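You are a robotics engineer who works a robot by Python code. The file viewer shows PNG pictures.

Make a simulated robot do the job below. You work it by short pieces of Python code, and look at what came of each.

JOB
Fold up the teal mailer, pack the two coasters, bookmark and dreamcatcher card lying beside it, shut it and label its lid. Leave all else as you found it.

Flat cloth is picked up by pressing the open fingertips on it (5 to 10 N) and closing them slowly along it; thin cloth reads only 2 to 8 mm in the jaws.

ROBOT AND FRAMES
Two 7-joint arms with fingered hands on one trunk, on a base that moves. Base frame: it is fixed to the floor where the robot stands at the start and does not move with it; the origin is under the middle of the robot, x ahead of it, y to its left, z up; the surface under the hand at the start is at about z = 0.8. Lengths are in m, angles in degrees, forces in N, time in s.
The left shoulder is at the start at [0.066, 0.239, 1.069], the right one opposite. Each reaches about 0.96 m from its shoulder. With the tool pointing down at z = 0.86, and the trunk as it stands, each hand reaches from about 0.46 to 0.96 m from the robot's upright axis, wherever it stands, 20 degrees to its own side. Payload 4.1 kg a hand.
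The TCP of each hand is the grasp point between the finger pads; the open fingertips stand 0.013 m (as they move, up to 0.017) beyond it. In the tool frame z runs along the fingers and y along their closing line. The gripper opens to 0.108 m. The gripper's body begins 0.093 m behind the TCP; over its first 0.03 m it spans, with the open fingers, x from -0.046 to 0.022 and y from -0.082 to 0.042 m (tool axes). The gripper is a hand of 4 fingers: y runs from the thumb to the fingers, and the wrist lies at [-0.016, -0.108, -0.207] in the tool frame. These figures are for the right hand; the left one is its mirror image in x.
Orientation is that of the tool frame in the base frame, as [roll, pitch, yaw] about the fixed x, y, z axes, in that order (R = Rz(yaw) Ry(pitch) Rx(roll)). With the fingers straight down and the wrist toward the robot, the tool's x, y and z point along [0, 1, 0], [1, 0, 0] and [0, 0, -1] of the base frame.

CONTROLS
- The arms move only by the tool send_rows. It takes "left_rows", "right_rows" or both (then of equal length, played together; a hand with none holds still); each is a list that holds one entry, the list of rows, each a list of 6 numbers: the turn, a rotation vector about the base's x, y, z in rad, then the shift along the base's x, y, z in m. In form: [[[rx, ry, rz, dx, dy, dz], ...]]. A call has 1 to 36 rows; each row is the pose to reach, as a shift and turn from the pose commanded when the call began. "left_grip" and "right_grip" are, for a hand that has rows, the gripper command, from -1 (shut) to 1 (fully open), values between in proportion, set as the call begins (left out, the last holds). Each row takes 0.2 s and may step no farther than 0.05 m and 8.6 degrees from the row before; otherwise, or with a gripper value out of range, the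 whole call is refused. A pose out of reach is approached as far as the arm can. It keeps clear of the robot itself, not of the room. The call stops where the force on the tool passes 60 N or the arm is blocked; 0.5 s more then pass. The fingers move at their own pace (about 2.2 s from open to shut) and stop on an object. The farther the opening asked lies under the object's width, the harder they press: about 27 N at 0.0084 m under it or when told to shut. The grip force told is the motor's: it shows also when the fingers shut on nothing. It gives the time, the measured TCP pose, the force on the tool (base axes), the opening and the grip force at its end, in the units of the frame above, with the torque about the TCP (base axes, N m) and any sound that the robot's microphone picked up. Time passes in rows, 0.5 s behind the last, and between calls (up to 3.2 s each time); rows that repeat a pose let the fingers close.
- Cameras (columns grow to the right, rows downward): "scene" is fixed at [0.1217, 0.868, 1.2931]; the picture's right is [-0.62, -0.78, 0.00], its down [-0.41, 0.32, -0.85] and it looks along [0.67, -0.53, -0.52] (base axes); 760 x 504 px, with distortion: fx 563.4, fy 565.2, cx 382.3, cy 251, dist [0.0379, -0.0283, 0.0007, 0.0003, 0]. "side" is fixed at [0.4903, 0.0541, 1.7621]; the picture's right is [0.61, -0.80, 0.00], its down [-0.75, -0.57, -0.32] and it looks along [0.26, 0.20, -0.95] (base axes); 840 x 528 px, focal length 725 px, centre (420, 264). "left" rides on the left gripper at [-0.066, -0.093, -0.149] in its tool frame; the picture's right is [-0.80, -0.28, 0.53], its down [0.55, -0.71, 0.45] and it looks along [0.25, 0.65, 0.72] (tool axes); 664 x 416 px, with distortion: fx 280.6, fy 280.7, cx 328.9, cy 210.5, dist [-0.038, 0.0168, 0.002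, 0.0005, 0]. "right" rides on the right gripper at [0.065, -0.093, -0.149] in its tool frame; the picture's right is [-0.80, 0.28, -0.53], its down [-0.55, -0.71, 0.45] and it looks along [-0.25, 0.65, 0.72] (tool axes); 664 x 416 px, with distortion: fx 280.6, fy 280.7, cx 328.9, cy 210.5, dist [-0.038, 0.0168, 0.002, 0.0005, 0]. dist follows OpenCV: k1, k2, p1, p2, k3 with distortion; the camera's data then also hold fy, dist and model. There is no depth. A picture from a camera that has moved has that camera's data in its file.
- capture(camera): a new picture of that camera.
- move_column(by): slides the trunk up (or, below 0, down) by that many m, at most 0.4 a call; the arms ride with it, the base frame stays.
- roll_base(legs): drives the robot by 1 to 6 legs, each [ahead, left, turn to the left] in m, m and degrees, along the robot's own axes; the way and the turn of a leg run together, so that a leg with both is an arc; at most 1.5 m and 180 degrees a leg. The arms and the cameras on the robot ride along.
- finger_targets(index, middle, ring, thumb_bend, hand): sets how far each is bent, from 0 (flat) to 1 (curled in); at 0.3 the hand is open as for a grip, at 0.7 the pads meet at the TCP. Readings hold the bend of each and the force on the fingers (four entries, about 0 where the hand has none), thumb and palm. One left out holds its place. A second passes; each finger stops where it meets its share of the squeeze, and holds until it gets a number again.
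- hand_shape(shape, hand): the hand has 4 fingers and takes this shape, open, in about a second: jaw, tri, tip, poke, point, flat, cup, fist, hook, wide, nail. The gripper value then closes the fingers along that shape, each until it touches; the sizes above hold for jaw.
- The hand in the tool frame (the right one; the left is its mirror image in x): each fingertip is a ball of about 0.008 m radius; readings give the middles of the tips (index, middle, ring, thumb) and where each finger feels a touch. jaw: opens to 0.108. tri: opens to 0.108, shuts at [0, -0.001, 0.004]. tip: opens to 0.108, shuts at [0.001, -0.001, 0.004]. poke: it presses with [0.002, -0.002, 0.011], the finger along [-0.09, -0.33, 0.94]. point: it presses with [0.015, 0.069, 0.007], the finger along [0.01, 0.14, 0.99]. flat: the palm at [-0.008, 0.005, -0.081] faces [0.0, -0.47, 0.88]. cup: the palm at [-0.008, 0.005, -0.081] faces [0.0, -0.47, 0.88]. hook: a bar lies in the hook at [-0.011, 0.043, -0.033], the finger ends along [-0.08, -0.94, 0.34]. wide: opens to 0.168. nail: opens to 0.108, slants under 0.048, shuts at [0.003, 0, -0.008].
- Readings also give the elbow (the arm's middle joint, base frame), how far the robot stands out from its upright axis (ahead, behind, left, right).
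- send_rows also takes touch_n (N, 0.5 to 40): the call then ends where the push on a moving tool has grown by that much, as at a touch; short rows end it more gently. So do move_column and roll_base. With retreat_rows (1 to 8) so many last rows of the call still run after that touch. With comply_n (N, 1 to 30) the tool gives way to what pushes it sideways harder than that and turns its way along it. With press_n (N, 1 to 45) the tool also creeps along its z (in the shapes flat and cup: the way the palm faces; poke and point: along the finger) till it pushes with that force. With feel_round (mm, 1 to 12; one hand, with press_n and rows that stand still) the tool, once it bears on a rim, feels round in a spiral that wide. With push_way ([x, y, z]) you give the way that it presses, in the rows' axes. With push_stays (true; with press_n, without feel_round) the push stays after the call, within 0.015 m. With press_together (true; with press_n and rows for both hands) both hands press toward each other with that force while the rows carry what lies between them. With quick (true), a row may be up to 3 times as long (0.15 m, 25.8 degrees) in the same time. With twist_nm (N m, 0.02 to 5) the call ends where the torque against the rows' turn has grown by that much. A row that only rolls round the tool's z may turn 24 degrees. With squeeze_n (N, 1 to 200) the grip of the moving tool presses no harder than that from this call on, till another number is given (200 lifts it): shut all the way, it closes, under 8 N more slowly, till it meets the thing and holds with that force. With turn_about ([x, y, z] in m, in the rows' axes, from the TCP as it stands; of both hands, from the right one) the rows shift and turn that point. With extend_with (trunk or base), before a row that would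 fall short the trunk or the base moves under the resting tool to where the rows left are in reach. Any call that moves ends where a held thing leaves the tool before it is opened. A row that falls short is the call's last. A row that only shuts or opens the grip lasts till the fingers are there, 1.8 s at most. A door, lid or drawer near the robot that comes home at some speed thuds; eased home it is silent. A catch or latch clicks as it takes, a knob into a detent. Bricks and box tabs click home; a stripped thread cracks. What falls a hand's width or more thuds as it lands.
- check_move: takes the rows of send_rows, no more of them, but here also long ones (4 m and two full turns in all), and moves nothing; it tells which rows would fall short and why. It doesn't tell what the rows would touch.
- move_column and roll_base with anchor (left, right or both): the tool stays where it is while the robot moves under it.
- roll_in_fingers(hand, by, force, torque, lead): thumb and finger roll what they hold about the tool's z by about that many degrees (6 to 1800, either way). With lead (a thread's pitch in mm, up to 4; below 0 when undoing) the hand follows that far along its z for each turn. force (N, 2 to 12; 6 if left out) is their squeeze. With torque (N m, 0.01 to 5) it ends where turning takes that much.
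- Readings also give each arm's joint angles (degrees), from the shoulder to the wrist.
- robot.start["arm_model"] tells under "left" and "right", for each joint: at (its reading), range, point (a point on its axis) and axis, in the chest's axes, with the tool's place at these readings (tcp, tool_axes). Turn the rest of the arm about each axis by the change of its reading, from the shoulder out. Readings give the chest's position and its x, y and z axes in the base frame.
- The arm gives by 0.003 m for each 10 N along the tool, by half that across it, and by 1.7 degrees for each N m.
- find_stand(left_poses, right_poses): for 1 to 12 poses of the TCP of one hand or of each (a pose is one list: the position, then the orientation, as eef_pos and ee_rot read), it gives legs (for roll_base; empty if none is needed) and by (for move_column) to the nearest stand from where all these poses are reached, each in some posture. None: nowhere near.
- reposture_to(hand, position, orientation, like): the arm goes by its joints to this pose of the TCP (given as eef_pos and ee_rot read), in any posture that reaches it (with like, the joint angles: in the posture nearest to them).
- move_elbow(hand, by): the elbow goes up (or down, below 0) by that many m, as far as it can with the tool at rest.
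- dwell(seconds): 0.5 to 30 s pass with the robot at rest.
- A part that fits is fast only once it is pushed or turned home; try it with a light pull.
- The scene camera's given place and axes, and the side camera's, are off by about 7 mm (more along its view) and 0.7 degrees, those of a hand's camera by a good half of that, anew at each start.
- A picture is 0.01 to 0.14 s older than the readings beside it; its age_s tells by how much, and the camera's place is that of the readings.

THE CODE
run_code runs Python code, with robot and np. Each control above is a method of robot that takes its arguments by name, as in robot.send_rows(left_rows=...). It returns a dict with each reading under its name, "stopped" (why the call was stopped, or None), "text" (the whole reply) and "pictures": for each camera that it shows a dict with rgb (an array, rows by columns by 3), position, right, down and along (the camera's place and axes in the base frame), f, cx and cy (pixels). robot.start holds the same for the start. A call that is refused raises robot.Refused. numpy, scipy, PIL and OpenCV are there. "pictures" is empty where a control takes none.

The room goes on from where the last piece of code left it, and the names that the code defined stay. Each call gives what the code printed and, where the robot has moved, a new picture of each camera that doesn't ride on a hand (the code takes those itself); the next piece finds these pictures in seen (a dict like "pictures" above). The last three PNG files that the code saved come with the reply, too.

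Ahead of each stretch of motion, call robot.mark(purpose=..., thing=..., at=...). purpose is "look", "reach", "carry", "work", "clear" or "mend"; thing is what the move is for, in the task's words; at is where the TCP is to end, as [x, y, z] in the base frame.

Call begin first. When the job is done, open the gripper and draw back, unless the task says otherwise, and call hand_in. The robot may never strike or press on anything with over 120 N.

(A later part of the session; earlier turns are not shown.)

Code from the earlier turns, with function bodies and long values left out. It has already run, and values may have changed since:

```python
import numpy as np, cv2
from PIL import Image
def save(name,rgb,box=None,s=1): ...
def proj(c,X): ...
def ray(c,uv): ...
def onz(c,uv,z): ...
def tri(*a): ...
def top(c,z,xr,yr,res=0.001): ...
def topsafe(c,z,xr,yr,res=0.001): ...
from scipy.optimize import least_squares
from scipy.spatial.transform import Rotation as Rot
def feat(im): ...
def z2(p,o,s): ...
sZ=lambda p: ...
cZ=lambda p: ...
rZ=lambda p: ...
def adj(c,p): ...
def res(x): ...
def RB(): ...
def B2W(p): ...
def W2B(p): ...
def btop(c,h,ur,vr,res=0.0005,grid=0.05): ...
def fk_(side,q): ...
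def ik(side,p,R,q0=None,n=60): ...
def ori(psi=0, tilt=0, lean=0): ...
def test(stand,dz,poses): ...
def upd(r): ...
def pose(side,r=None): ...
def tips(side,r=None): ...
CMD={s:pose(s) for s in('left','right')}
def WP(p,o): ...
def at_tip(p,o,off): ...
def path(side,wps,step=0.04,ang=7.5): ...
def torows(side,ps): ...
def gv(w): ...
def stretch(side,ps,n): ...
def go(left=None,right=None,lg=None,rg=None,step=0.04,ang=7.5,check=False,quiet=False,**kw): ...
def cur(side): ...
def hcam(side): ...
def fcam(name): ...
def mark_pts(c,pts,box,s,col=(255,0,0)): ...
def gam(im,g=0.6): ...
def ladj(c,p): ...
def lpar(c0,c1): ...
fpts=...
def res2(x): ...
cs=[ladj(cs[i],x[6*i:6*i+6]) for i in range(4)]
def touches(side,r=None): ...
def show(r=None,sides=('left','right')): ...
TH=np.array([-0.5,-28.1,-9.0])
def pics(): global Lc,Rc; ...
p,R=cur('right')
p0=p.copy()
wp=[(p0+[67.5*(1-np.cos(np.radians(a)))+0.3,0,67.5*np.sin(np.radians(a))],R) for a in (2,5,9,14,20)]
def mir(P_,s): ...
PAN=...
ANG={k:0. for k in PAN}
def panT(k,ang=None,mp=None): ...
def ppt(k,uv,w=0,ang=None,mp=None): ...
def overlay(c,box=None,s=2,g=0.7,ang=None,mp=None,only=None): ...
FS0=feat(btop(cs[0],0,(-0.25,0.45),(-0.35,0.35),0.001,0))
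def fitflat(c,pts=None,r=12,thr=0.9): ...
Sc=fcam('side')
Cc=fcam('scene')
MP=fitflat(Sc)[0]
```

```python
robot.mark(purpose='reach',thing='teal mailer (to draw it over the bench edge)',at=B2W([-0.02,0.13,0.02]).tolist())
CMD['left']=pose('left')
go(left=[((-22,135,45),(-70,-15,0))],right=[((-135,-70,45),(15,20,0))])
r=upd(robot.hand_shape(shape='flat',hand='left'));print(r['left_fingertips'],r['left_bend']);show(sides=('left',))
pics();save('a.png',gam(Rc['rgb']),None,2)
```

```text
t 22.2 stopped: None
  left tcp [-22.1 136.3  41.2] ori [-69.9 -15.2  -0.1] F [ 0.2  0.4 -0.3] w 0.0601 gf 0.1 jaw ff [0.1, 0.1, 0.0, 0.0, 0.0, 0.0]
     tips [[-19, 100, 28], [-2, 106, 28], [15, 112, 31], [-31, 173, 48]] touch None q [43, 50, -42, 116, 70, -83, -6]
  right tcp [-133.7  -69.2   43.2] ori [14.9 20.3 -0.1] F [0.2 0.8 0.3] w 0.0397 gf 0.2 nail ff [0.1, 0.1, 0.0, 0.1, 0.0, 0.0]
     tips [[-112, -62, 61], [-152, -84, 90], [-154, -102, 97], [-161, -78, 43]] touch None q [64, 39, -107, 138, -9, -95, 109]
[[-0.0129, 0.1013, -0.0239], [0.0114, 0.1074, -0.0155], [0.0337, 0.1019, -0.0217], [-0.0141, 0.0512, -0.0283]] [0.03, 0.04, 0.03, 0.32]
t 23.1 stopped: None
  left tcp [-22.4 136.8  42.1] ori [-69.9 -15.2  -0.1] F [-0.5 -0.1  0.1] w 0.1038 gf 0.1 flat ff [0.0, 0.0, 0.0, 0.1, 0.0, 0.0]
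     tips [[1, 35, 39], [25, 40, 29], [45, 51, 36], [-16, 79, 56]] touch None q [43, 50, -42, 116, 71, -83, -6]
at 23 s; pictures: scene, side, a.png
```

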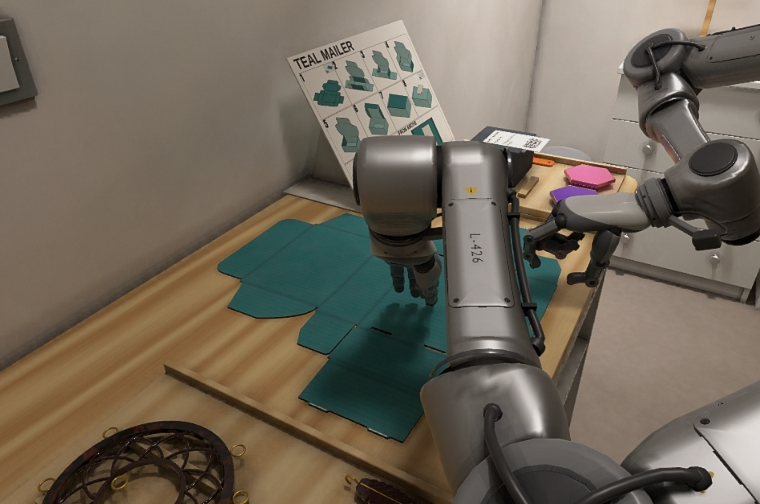

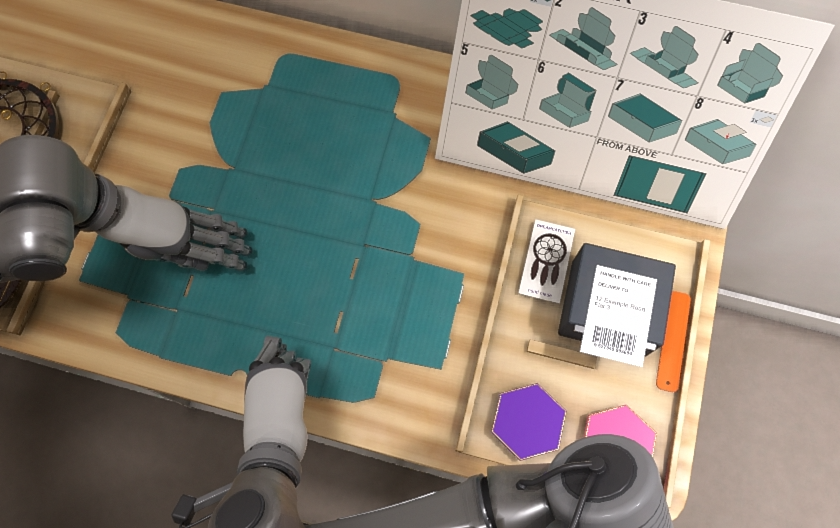

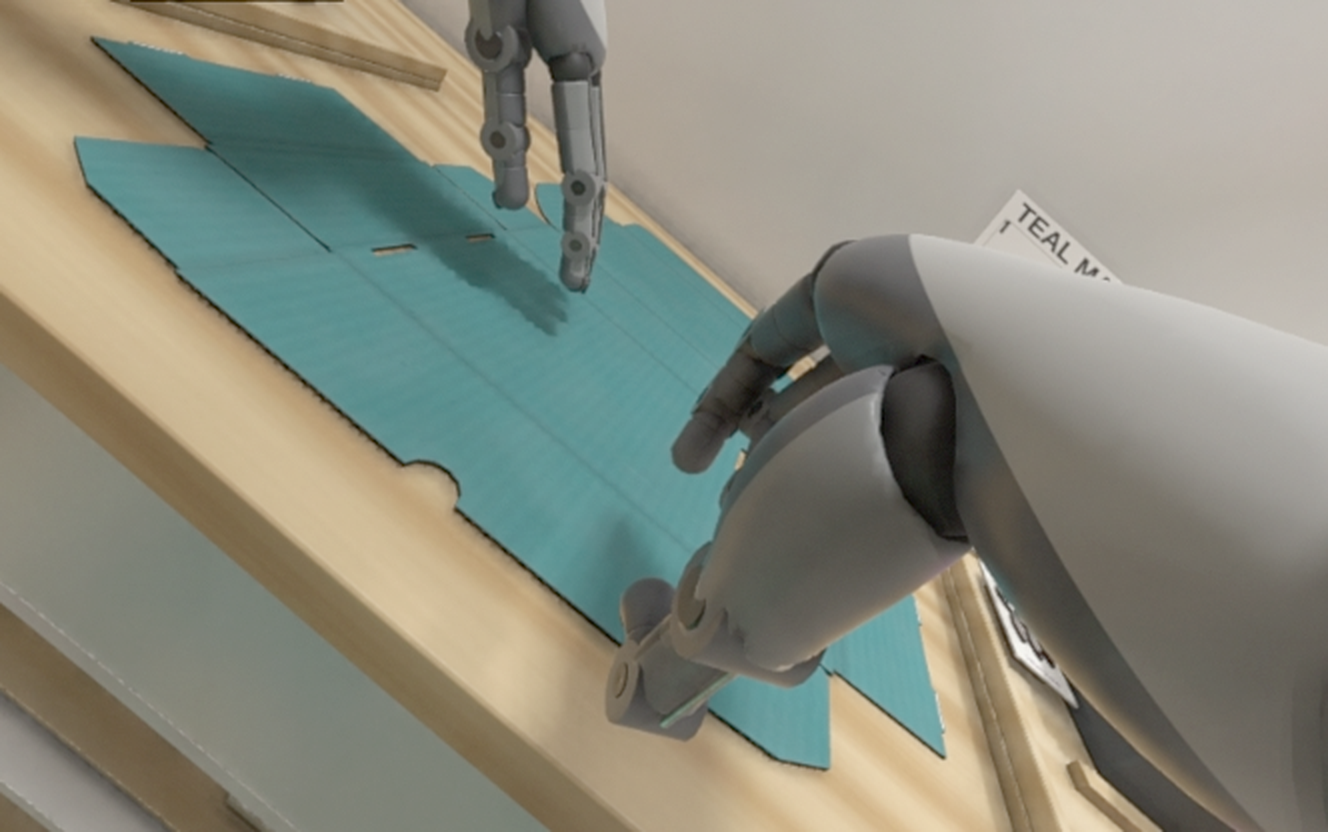

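```python
r=upd(robot.finger_targets(index=0.13,ring=0.11,hand='left'));print(r['left_fingertips'],r['left_bend']);show(sides=('left',))
p,R=cur('left')
go(left=[(p+[0,0,-14],R),(p+[0,0,-32],R,4)],touch_n=5)
p,R=cur('left')
r=go(left=[(p,R)]*3,press_n=9,push_way=[0,0,-1],push_stays=True)
```

```text
[[-0.0117, 0.0888, -0.0104], [0.0114, 0.1151, -0.0211], [0.0318, 0.0919, -0.0136], [-0.0142, 0.0539, -0.0301]] [0.13, 0.0, 0.11, 0.31]
t 24.0 stopped: None
  left tcp [-22.5 136.9  42. ] ori [-69.9 -15.2  -0.1] F [-0.1  0.   0.1] w 0.0249 gf 0.1 fingers ff [0.1, 0.0, 0.1, 0.1, 0.1, 0.1]
     tips [[-3, 50, 29], [28, 31, 32], [39, 61, 31], [-15, 76, 57]] touch None q [43, 50, -42, 116, 71, -83, -6]
t 26.1 stopped: stopped in row 6 (left hand): the force on the tool changed by as much as was asked; the commanded pose now lies on the row's line, as far along as the tool got
  left tcp [-22.5 135.5  18.7] ori [-69.8 -14.7  -0.2] F [0.8 0.9 2.3] w 0.0245 gf 1.4 fingers ff [2.3, 0.0, 0.1, 0.0, 0.0, 0.0]
     tips [[-2, 50, 6], [29, 30, 10], [40, 60, 9], [-15, 76, 34]] touch [[-2.8, 50.6, 1.1], None, None, None] q [41, 49, -43, 115, 68, -80, -8]
t 27.2 stopped: None
  left tcp [-21.4 131.8  17.7] ori [-69.8 -14.2  -0.2] F [ 0.1 -0.2  4.4] w 0.0255 gf 3.6 fingers ff [6.1, 0.1, 0.7, 0.0, 0.1, 0.1]
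     tips [[-2, 46, 6], [29, 27, 10], [40, 58, 7], [-15, 73, 34]] touch [[-0.6, 44.9, 1.6], None, [38.9, 58.9, 1.9], None] q [41, 49, -43, 115, 68, -80, -8]
at 27 s; pictures: scene, side
```

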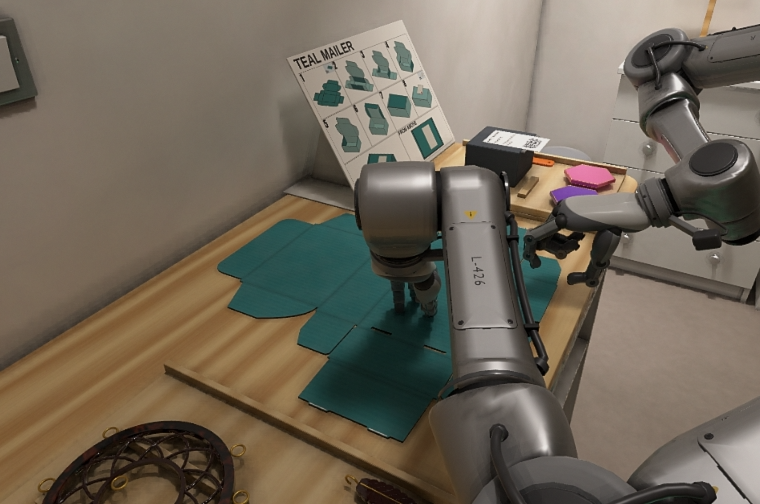

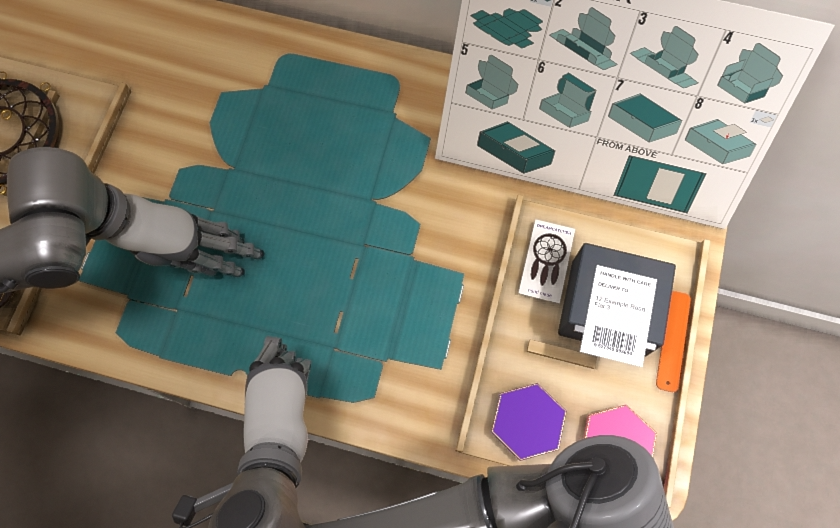

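```python
robot.mark(purpose='work',thing='teal mailer (draw it over the bench edge)',at=B2W([-0.154,0.132,0.017]).tolist())
r=upd(robot.roll_base(legs=[[-0.132,0,0]]))
for s in CMD:CMD[s]=pose(s)
show();print(W2B([*r['robot x, y, heading'][:2],0]),r['robot x, y, heading'],r.get('left_still pressing with'))
Sc=fcam('side')
save('a.png',btop(Sc,0,(-0.35,0.3),(-0.35,0.35),0.0006))
```

```text
t 29.2 stopped: None
  left tcp [-156.4  137.1   15.7] ori [-69.8 -14.3   0.1] F [0.7 0.7 5.6] w 0.0287 gf 2.2 fingers ff [0.4, 0.7, 3.7, 0.0, 0.0, 0.1]
     tips [[-135, 43, 8], [-106, 32, 8], [-90, 61, 7], [-149, 76, 32]] touch [[-134.4, 42.4, 1.6], [-105.9, 29.9, 1.1], [-91.4, 61.6, 0.9], None] q [40, 49, -43, 115, 68, -80, -8]
  right tcp [-266.8  -65.3   43.3] ori [14.7 20.1  0. ] F [-0.2 -0.1  0.1] w 0.0397 gf 0.1 nail ff [0.0, 0.0, 0.1, 0.1, 0.1, 0.0]
     tips [[-245, -59, 61], [-285, -80, 90], [-287, -99, 97], [-294, -74, 43]] touch None q [64, 39, -107, 138, -9, -95, 109]
[-0.73008933 -0.03966195 -0.8025    ] [-0.0632, 0.0868, 20.7] None
at 29 s; pictures: scene, side, a.png
```

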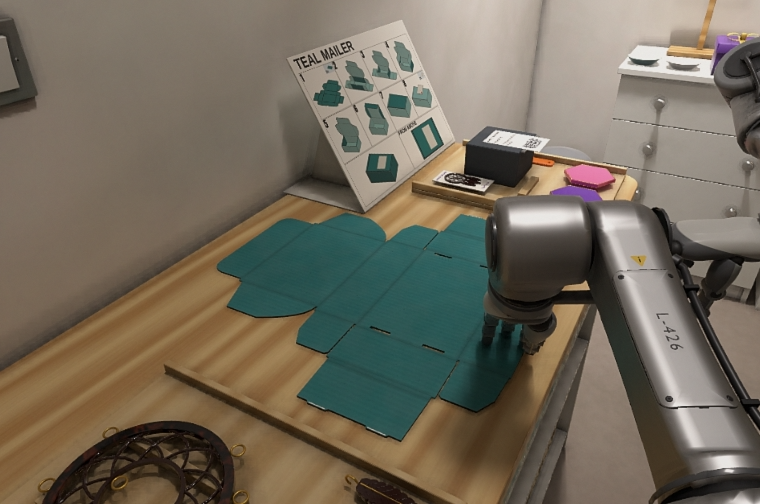

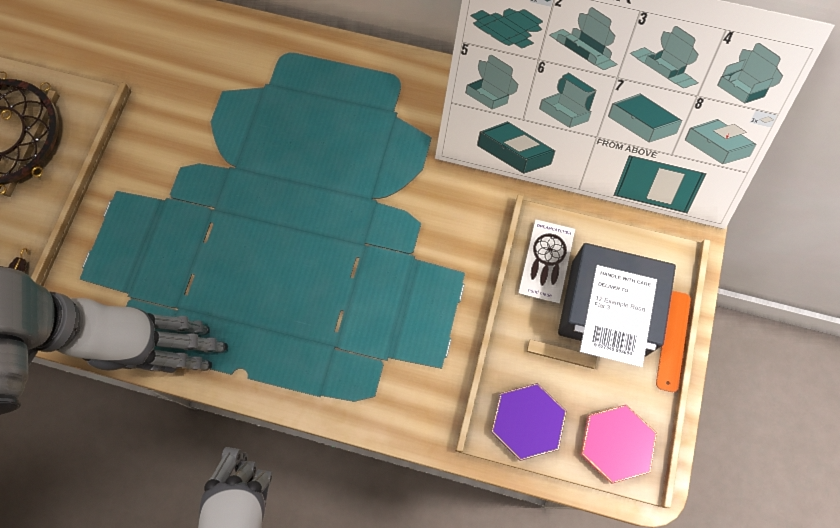

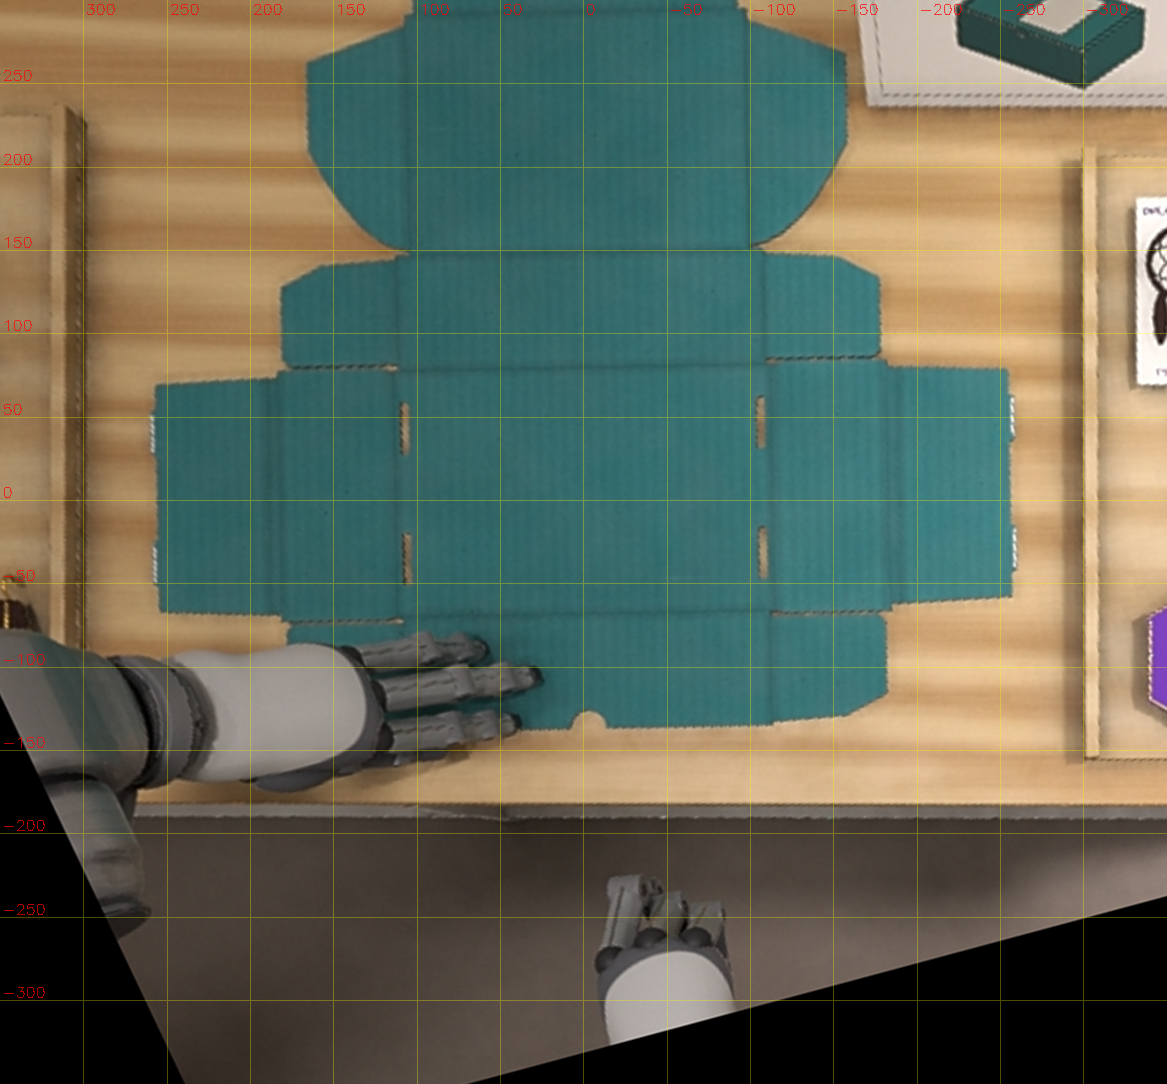

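```python
print(fitflat(Sc));MP=fitflat(Sc)[0]
robot.mark(purpose='mend',thing='teal mailer (draw it toward the bench edge)',at=B2W([-0.176,0.137,0.016]).tolist())
p,R=cur('left')
r=go(left=[(p,R),(p,R),(p+[-20,0,0],R,4)],press_n=10,push_way=[0,0,-1])
print(r['left_contact_force'],r['left_wrist_torque'])
Sc=fcam('side');print(fitflat(Sc,r=24))
```

```text
(array([ 5.47203024, -0.54682043,  1.15774198]), 26, np.float64(0.9755262193989651))
t 31.1 stopped: None
  left tcp [-175.2  135.9   12.1] ori [-69.4 -12.7   0.7] F [-0.3 -1.4 10.1] w 0.0292 gf 5.1 fingers ff [0.1, 0.1, 10.3, 0.1, 0.0, 0.0]
     tips [[-153, 40, 8], [-124, 31, 7], [-118, 59, 4], [-168, 75, 30]] touch [None, None, [-115.4, 56.6, 0.9], None] q [38, 50, -43, 119, 66, -78, -6]
[0.3, -1.4, 10.1] [-0.52, -0.88, 0.02]
(array([ 1.46579228, -0.39631608,  1.50062394]), 27, np.float64(1.0471819660350832))
at 31 s; pictures: scene, side
```

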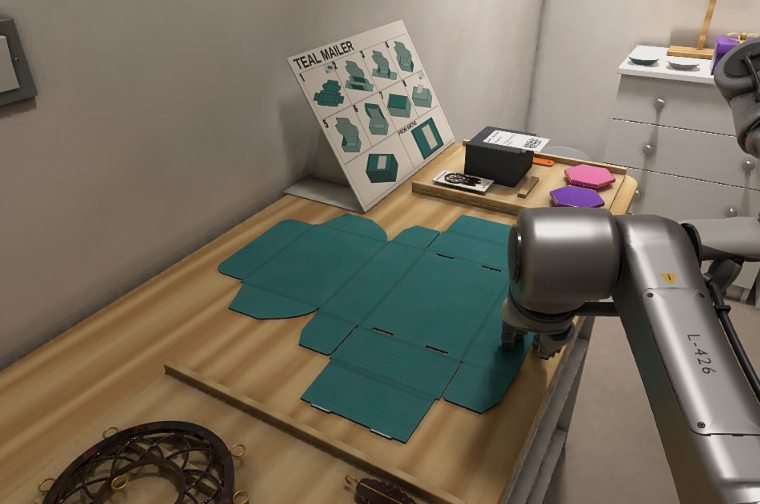

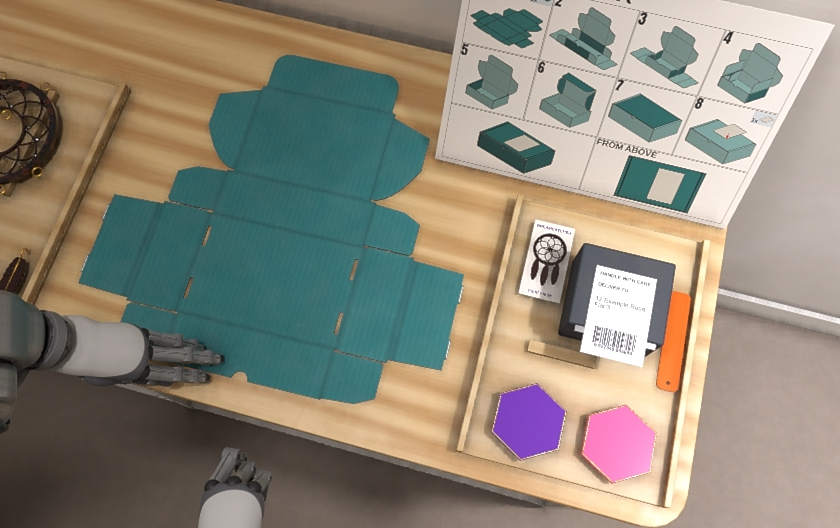

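```python
MP=fitflat(Sc)[0]
IX=np.array([1.1,27.4,-7.7]);IXL=IX*[-1,1,1];THL=TH*[-1,1,1]
robot.mark(purpose='reach',thing='teal mailer (rear edges of the side flaps)',at=B2W([0.055,0.222,0.005]).tolist())
go(left=[((-150,160,60),(-55,-12,0))],right=[((-180,-110,70),(10,10,0))],quiet=True)
upd(robot.hand_shape(shape='nail',hand='left'))
go(left=[at_tip((78,222,35),(0,-8,0),IXL),at_tip((78,222,16),(0,-8,0),IXL)],right=[at_tip((90,-222,35),(0,-8,0),IX),at_tip((90,-222,16),(0,-8,0),IX)],lg=40,rg=40)
pics();save('a.png',overlay(Rc));save('b.png',overlay(Lc))
```

```text
t 36.1 stopped: None
  left tcp [ 48.4 223.    8.5] ori [-0.6 -9.6 -0.3] F [-0.5  0.1 -0.5] w 0.0408 gf 0.1 nail ff [0.0, 0.0, 0.1, 0.0, 0.0, 0.0]
     tips [[77, 222, 12], [54, 233, 59], [51, 250, 69], [22, 224, 23]] touch None q [49, 38, -39, 77, 42, -75, 37]
  right tcp [  60.3 -223.6   12.6] ori [-0.1 -8.   0.1] F [ 0.1  0.2 -0.2] w 0.0397 gf 0.0 nail ff [0.0, 0.1, 0.0, 0.0, 0.0, 0.0]
     tips [[89, -223, 17], [63, -233, 64], [61, -251, 73], [35, -225, 26]] touch None q [80, 40, -96, 77, 64, -48, 67]
at 36 s; pictures: scene, side, a.png, b.png
```

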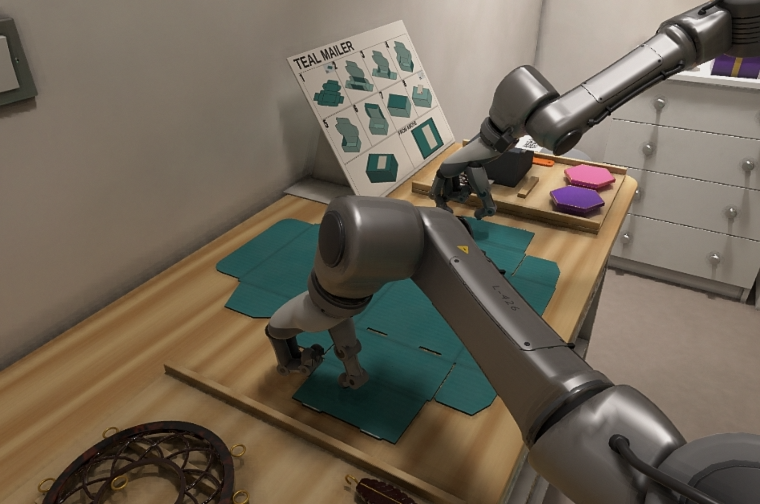

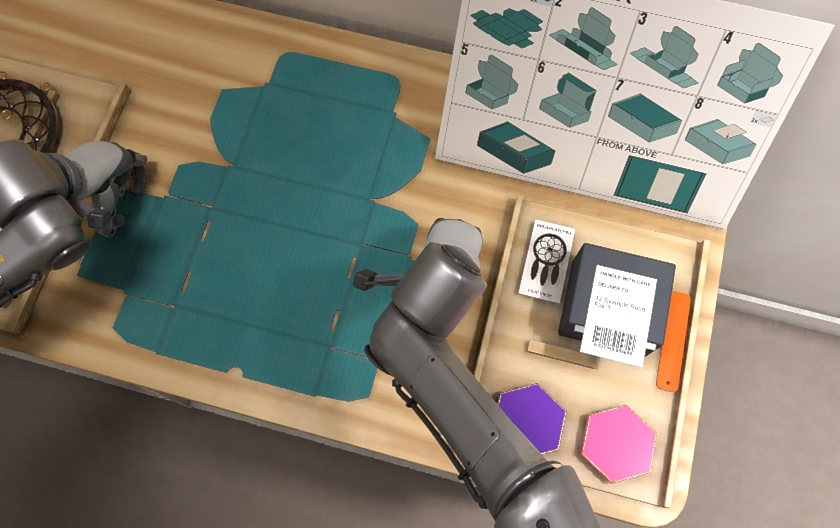

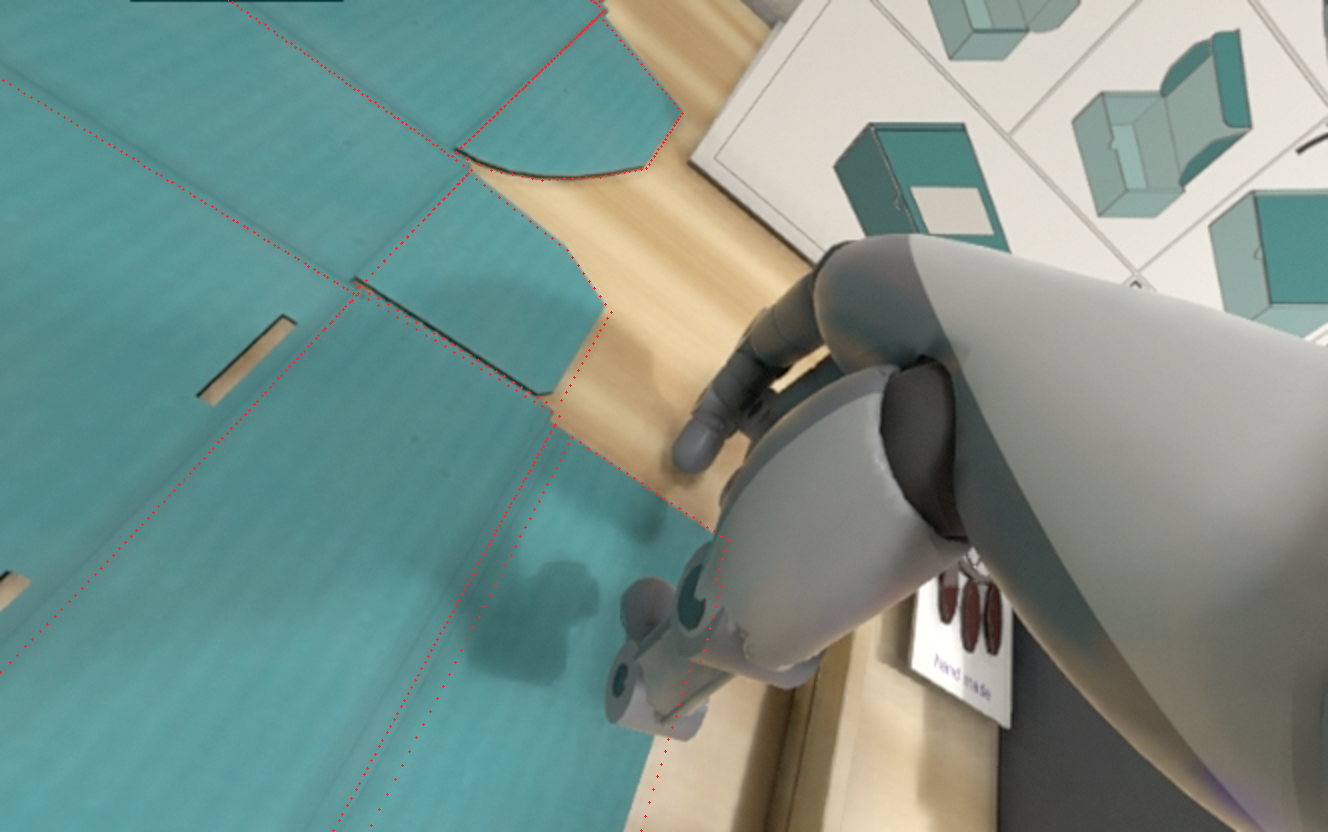

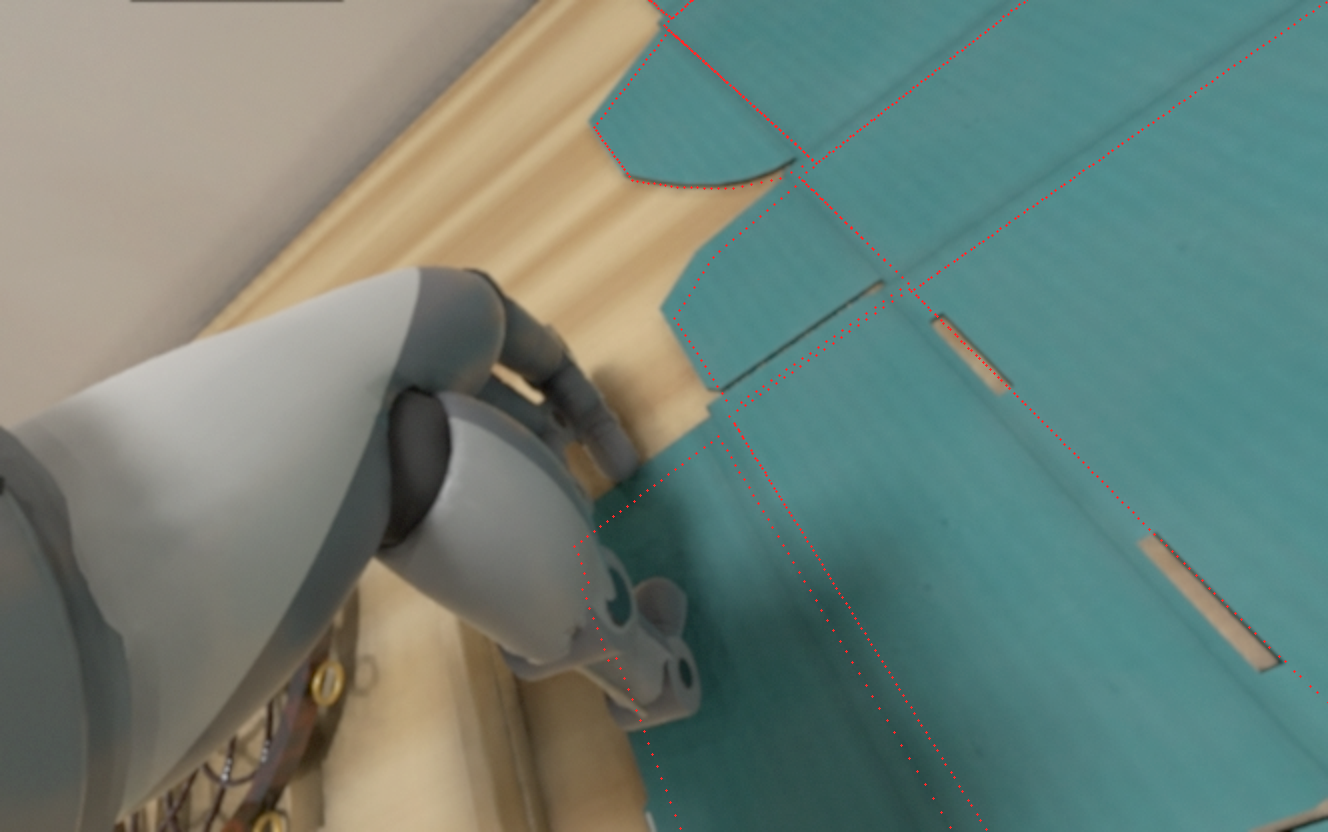

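```python
def sync(*ss):
    for s in (ss or CMD):CMD[s]=pose(s)
sync()
Sc=fcam('side');MP=fitflat(Sc)[0];print(MP,ppt('inL',(69.5,222)),ppt('inR',(69.5,-222)))
eL=ppt('inL',(69.5,222))[0];eR=ppt('inR',(69.5,-222))[0]
robot.mark(purpose='work',thing='teal mailer (draw it over the bench edge)',at=B2W([-0.086,0.222,0.003]).tolist())
go(left=[at_tip((eL[0]+10,224,10),(0,-8,0),IXL)],right=[at_tip((eR[0]+10,-222,10),(0,-8,0),IX)])
pl_,Rl=cur('left');pr,Rr=cur('right')
go(left=[(pl_,Rl)]*4,right=[(pr,Rr)]*4,press_n=3,push_way=[0,0,-1])
pl_,Rl=cur('left');pr,Rr=cur('right')
go(left=[(pl_+[-40,0,0],Rl,8)],right=[(pr+[-40,0,0],Rr,8)],press_n=3,push_way=[0,0,-1])
Sc=fcam('side');MP=MP+[-30,0,0];print(fitflat(Sc))
```

```text
[5.82953521 4.65652333 0.37140176] [[ 73.88904039 227.10236788   0.        ]] [[  76.76710974 -216.888304      0.        ]]
t 36.9 stopped: None
  left tcp [ 54.1 227.5   5.9] ori [-0.1 -8.3  0. ] F [0.5 0.4 0.2] w 0.0408 gf 0.0 nail ff [0.1, 0.0, 0.0, 0.1, 0.0, 0.1]
     tips [[83, 226, 10], [58, 237, 56], [55, 255, 67], [27, 228, 20]] touch None q [49, 37, -40, 77, 40, -73, 37]
  right tcp [  58.3 -222.5    7.7] ori [-0. -8. -0.] F [-0.4 -0.3 -0.9] w 0.0397 gf 0.2 nail ff [0.1, 0.1, 0.0, 0.1, 0.0, 0.1]
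     tips [[87, -222, 12], [61, -232, 59], [59, -250, 69], [33, -224, 21]] touch None q [79, 40, -96, 77, 63, -48, 67]
t 38.1 stopped: None
  left tcp [ 55.3 226.1   2.8] ori [-0.1 -8.2  0.1] F [0.2 0.  0.3] w 0.0407 gf 0.0 nail ff [1.1, 0.0, 0.1, 0.0, 0.0, 0.0]
     tips [[83, 225, 6], [59, 236, 53], [56, 253, 63], [28, 227, 17]] touch [[80.2, 221.9, -1.7], None, None, None] q [48, 37, -40, 76, 40, -73, 37]
  right tcp [  59.  -222.8    1.9] ori [-0.1 -7.9  0.1] F [ 0.  -0.2 -0. ] w 0.0397 gf 0.1 nail ff [0.7, 0.0, 0.1, 0.1, 0.0, 0.1]
     tips [[88, -222, 6], [62, -232, 53], [59, -250, 63], [33, -224, 15]] touch [[83.9, -218.8, -2.7], None, None, None] q [79, 40, -96, 76, 63, -48, 68]
t 39.5 stopped: None
  left tcp [ 16.8 226.6   2.1] ori [-0.  -7.8  0. ] F [ 0.8 -0.3  3. ] w 0.0406 gf 0.2 nail ff [3.5, 0.1, 0.1, 0.1, 0.1, 0.0]
     tips [[45, 225, 7], [20, 236, 53], [17, 254, 63], [-10, 228, 16]] touch [[42.7, 223.9, -1.4], None, None, None] q [43, 40, -38, 87, 38, -76, 41]
  right tcp [  19.9 -223.8    1.3] ori [-0.1 -7.7  0.1] F [ 1.2 -0.   4. ] w 0.0393 gf 0.2 nail ff [4.3, 0.0, 0.0, 0.0, 0.0, 0.0]
     tips [[48, -222, 4], [22, -234, 53], [20, -251, 62], [-6, -225, 14]] touch [[44.9, -220.0, -2.9], None, None, None] q [77, 45, -96, 87, 56, -50, 75]
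(array([-28.88870031,   4.65712396,   0.49276629]), 24, np.float64(0.8675129116258802))
at 40 s; pictures: scene, side
```

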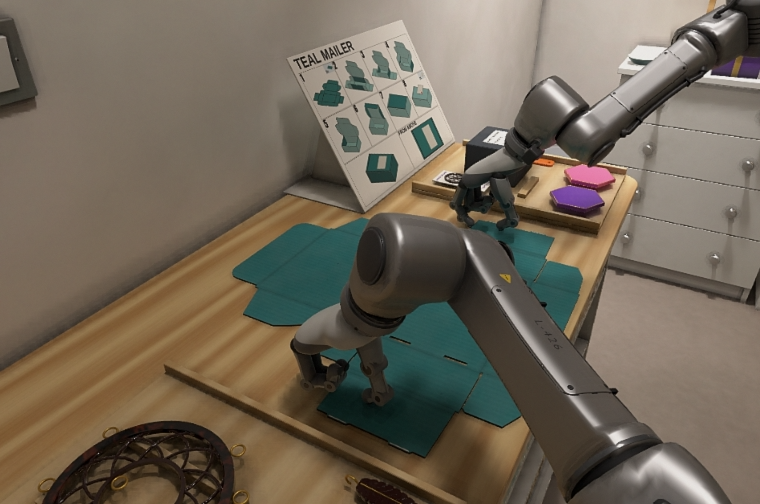

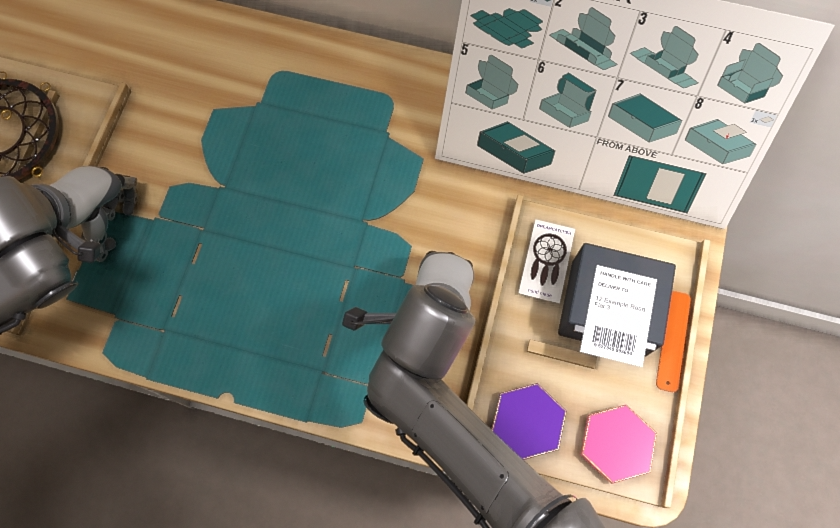

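```python
pl_,Rl=cur('left');pr,Rr=cur('right')
go(left=[(pl_+[-101,-3,0],Rl,12)],right=[(pr+[-104.5,-3,0],Rr,12)],press_n=3,push_way=[0,0,-1])
Sc=fcam('side');MP=np.array([-131,2,0.]);f=fitflat(Sc);print(f);MP=f[0]
save('a.png',btop(Sc,0,(-0.35,0.3),(-0.35,0.35),0.0006))
```

```text
t 41.8 stopped: None
  left tcp [-84.6 222.1   2.1] ori [-0.  -7.9 -0.1] F [ 1.1 -0.5  1.4] w 0.0404 gf 0.0 nail ff [2.5, 0.1, 0.0, 0.0, 0.0, 0.1]
     tips [[-56, 221, 7], [-81, 232, 53], [-84, 249, 63], [-112, 223, 16]] touch [[-59.8, 218.7, -1.7], None, None, None] q [31, 45, -36, 110, 34, -84, 49]
  right tcp [ -85.6 -225.7    1.3] ori [-0.1 -7.8  0.1] F [ 0.8 -1.3  1.9] w 0.0408 gf 0.1 nail ff [3.2, 0.0, 0.0, 0.1, 0.0, 0.0]
     tips [[-57, -225, 6], [-83, -235, 53], [-85, -253, 62], [-111, -227, 14]] touch [[-60.4, -222.4, -2.6], None, None, None] q [72, 55, -95, 110, 43, -59, 88]
Traceback (most recent call last):
  File "code24", line 4, in <module>
    Sc=fcam('side');MP=np.array([-131,2,0.]);f=fitflat(Sc);print(f);MP=f[0]
                                               ~~~~~~~^^^^
  File "code17", line 41, in fitflat
    m=cv2.matchTemplate(Fn[v2-h-r:v2+h+r+1,u2-h-r:u2+h+r+1],FS0[v-h:v+h+1,u-h:u+h+1],cv2.TM_CCOEFF_NORMED);_,mx,_,(a,b)=cv2.minMaxLoc(m)
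cv2.error: OpenCV(4.12.0) /io/opencv/modules/imgproc/src/templmatch.cpp:1179: error: (-215:Assertion failed) _img.size().height <= _templ.size().height && _img.size().width <= _templ.size().width in function 'matchTemplate'
at 42 s; pictures: scene, side
```

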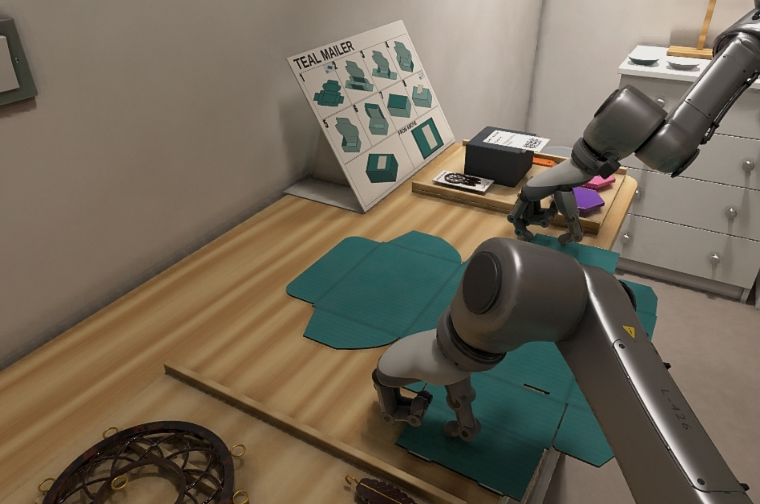

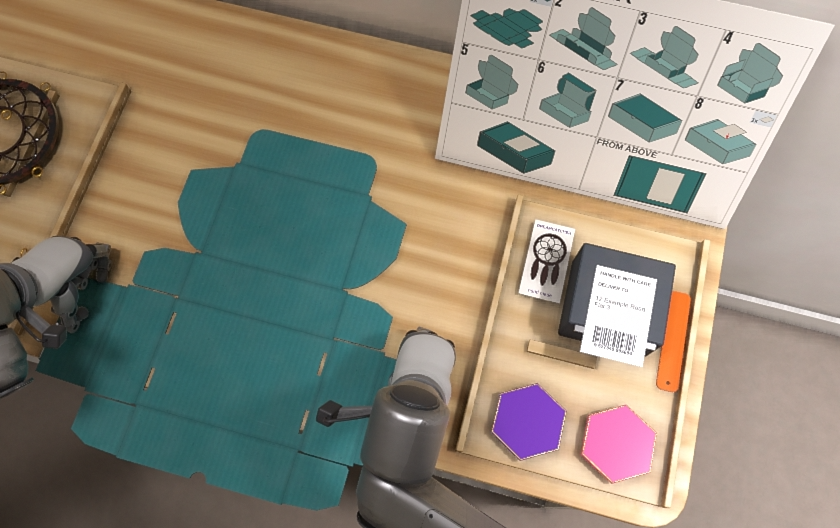

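```python
def fitflat(c,pts=None,r=10,thr=0.9):
    Fn=feat(btop(c,0,(-0.4,0.45),(-0.35,0.35),0.001,0));a_=[];b_=[]
    for fu,fv in (pts or fpts):
        v=450-fu;u=350-fv;h=13
        g=ppt('base',(fu,fv))[0];v2=int(round(450-g[0]));u2=int(round(350-g[1]))
        if g[0]<-170:continue
        m=cv2.matchTemplate(Fn[v2-h-r:v2+h+r+1,u2-h-r:u2+h+r+1],FS0[v-h:v+h+1,u-h:u+h+1],cv2.TM_CCOEFF_NORMED);_,mx,_,(a,b)=cv2.minMaxLoc(m)
        if mx>thr and 0<a<2*r and 0<b<2*r:
            sa=a+0.5*(m[b,a-1]-m[b,a+1])/(m[b,a-1]-2*m[b,a]+m[b,a+1]);sb=b+0.5*(m[b-1,a]-m[b+1,a])/(m[b-1,a]-2*m[b,a]+m[b+1,a])
            a_.append((fu,fv));b_.append((450-(v2+sb-r),350-(u2+sa-r)))
    a_=np.array(a_,float);b_=np.array(b_)
    f=lambda x:(ppt('base',a_,mp=x)[:,:2]-b_).ravel()
    so=least_squares(f,MP,loss='soft_l1',f_scale=0.5)
    return so.x,len(a_),np.abs(so.fun).max()
f=fitflat(Sc);print(f);MP=f[0]
save('a.png',btop(Sc,0,(-0.35,0.3),(-0.35,0.35),0.0006))
pics();save('b.png',overlay(Rc));save('c.png',overlay(Lc))
```

```text
(array([-1.32168793e+02,  3.55586579e+00,  5.90906198e-02]), 17, np.float64(1.0009189596454746))
at 42 s; pictures: a.png, b.png, c.png
```

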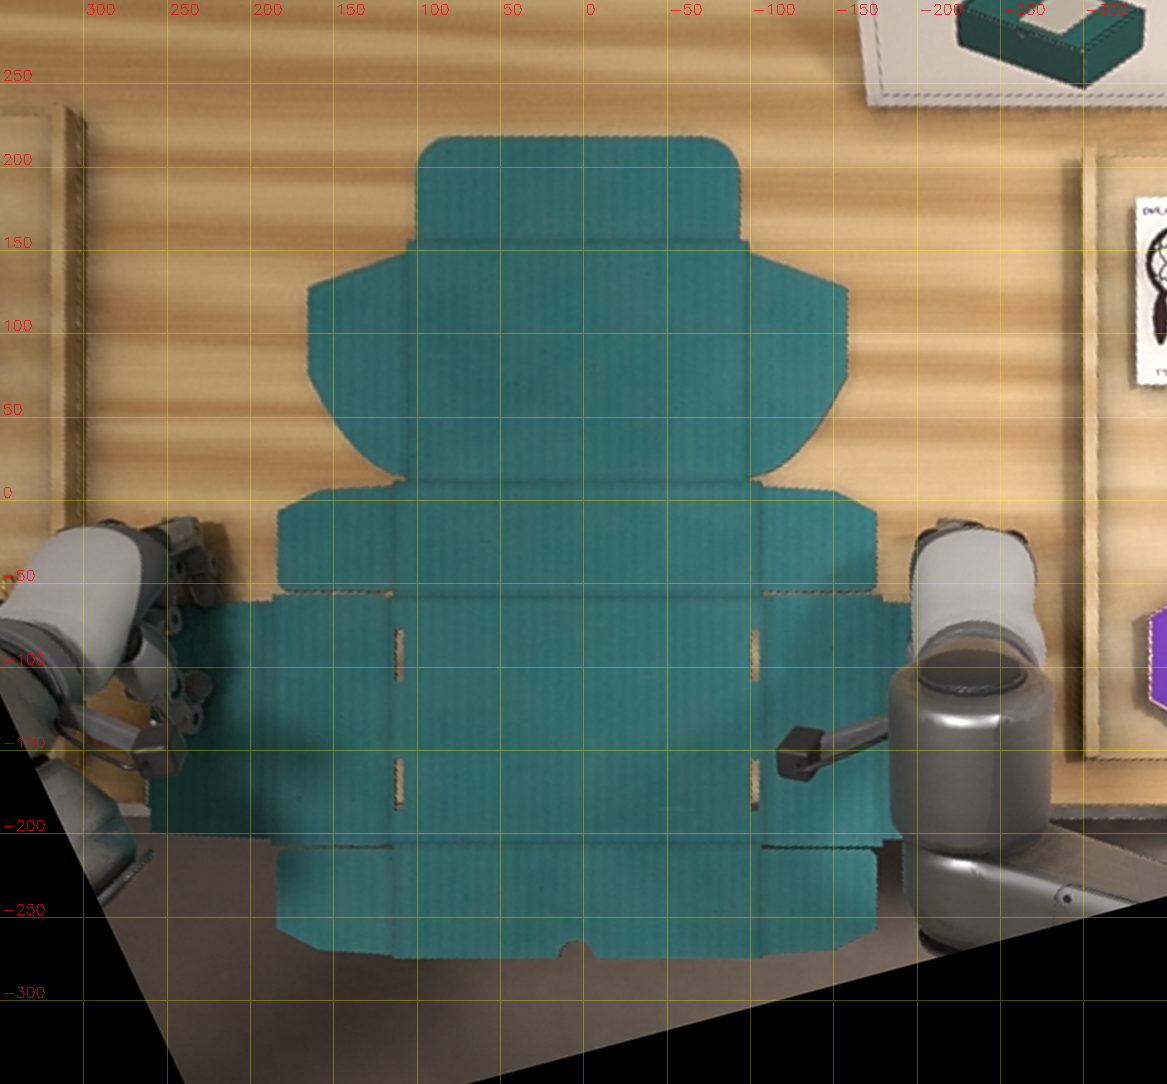

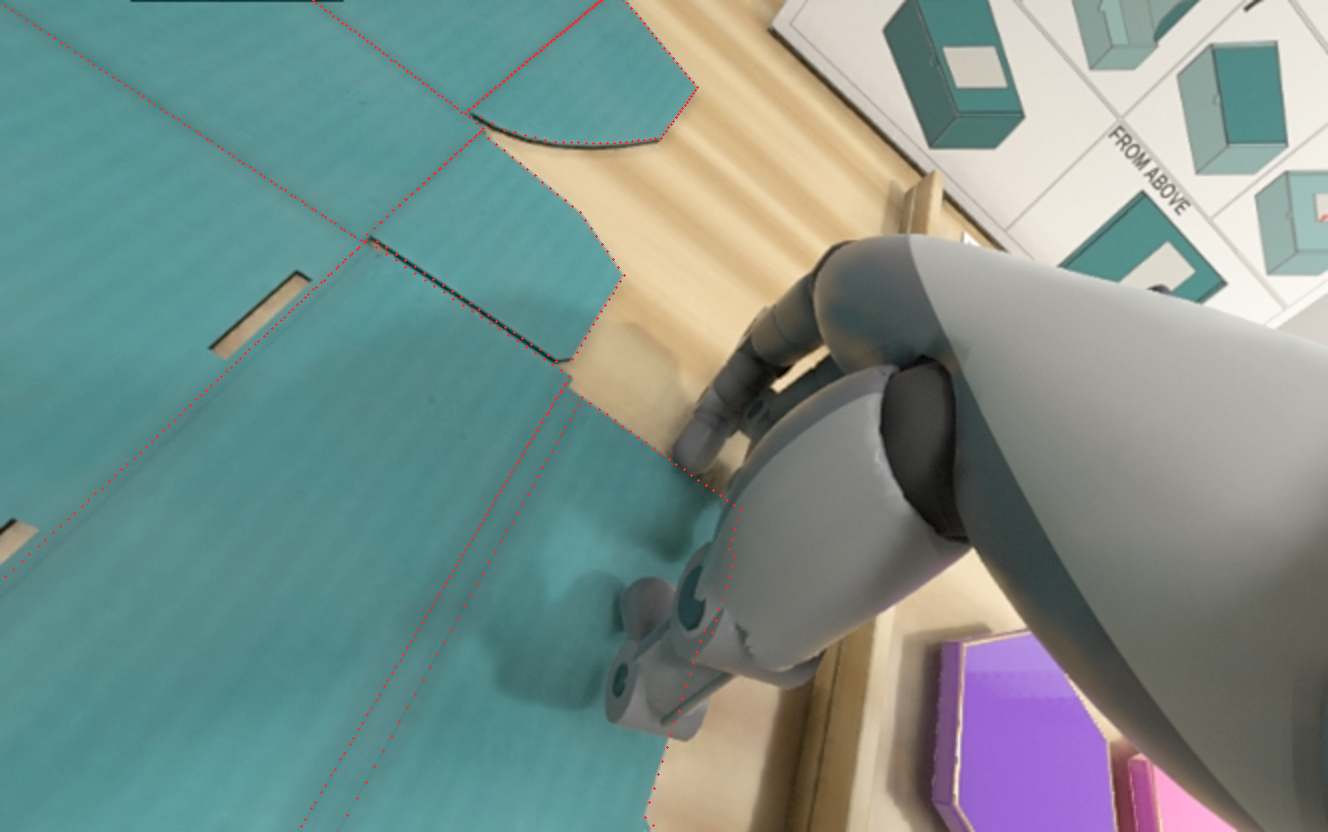

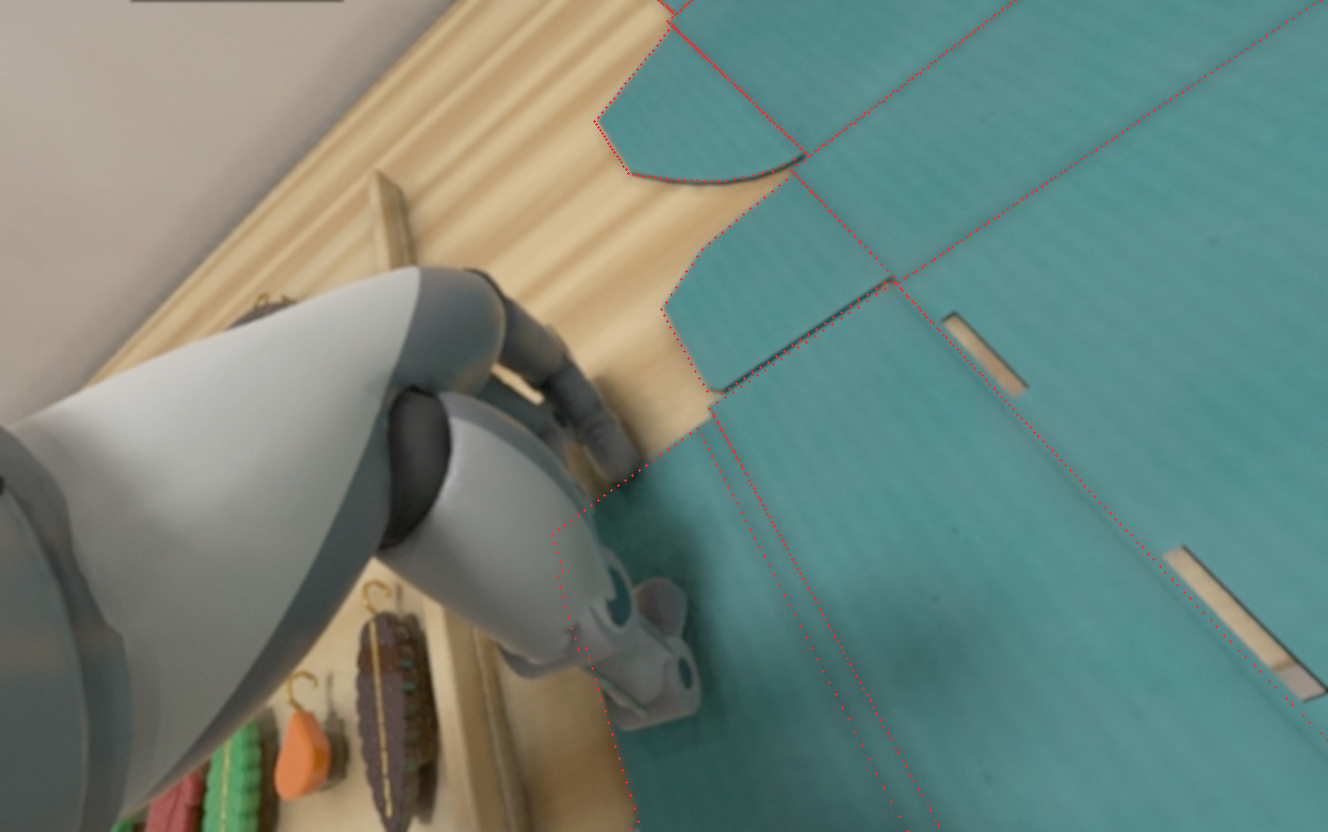

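```python
def M(u,v,h=0): return ppt('base',(u,v),h)[0]
def arc_front(a,r=55,off=9,v=-45):
    a=np.radians(a);return M(-74-r*np.cos(a)-off*np.sin(a),v,-1+r*np.sin(a)-off*np.cos(a))
pl_,Rl=cur('left');pr,Rr=cur('right')
Lw=[(pl_+[6,0,30],Rl),(M(15,55,35),(-70,-2,0)),(M(15,55,12),(-70,-2,0))]
oR=(25,40,0)
Rw=[(pr+[6,0,35],Rr),at_tip(M(-165,-70,30),oR,TH),at_tip(M(-162,-55,-18),oR,TH)]
go(left=Lw,right=Rw,check=True)
Rw2=Rw+[at_tip(M(-130,-45,-18),oR,TH)]+[at_tip(arc_front(a),(25-a*0.1,40-a*0.3,0),TH) for a in range(10,121,10)]
go(right=Rw2,check=True)
```

```text
12 rows: every row is in reach
left fingertips at the last pose, as now bent (base frame): [[0.483, 0.39, 0.82], [0.471, 0.42, 0.864], [0.481, 0.434, 0.873], [0.446, 0.433, 0.823]]
right fingertips at the last pose, as now bent (base frame): [[0.373, 0.274, 0.819], [0.346, 0.228, 0.832], [0.352, 0.21, 0.836], [0.345, 0.241, 0.784]]
24 rows: every row is in reach
right fingertips at the last pose, as now bent (base frame): [[0.485, 0.325, 0.856], [0.463, 0.296, 0.896], [0.469, 0.279, 0.905], [0.441, 0.291, 0.853]]
at 42 s; pictures: scene, side
```

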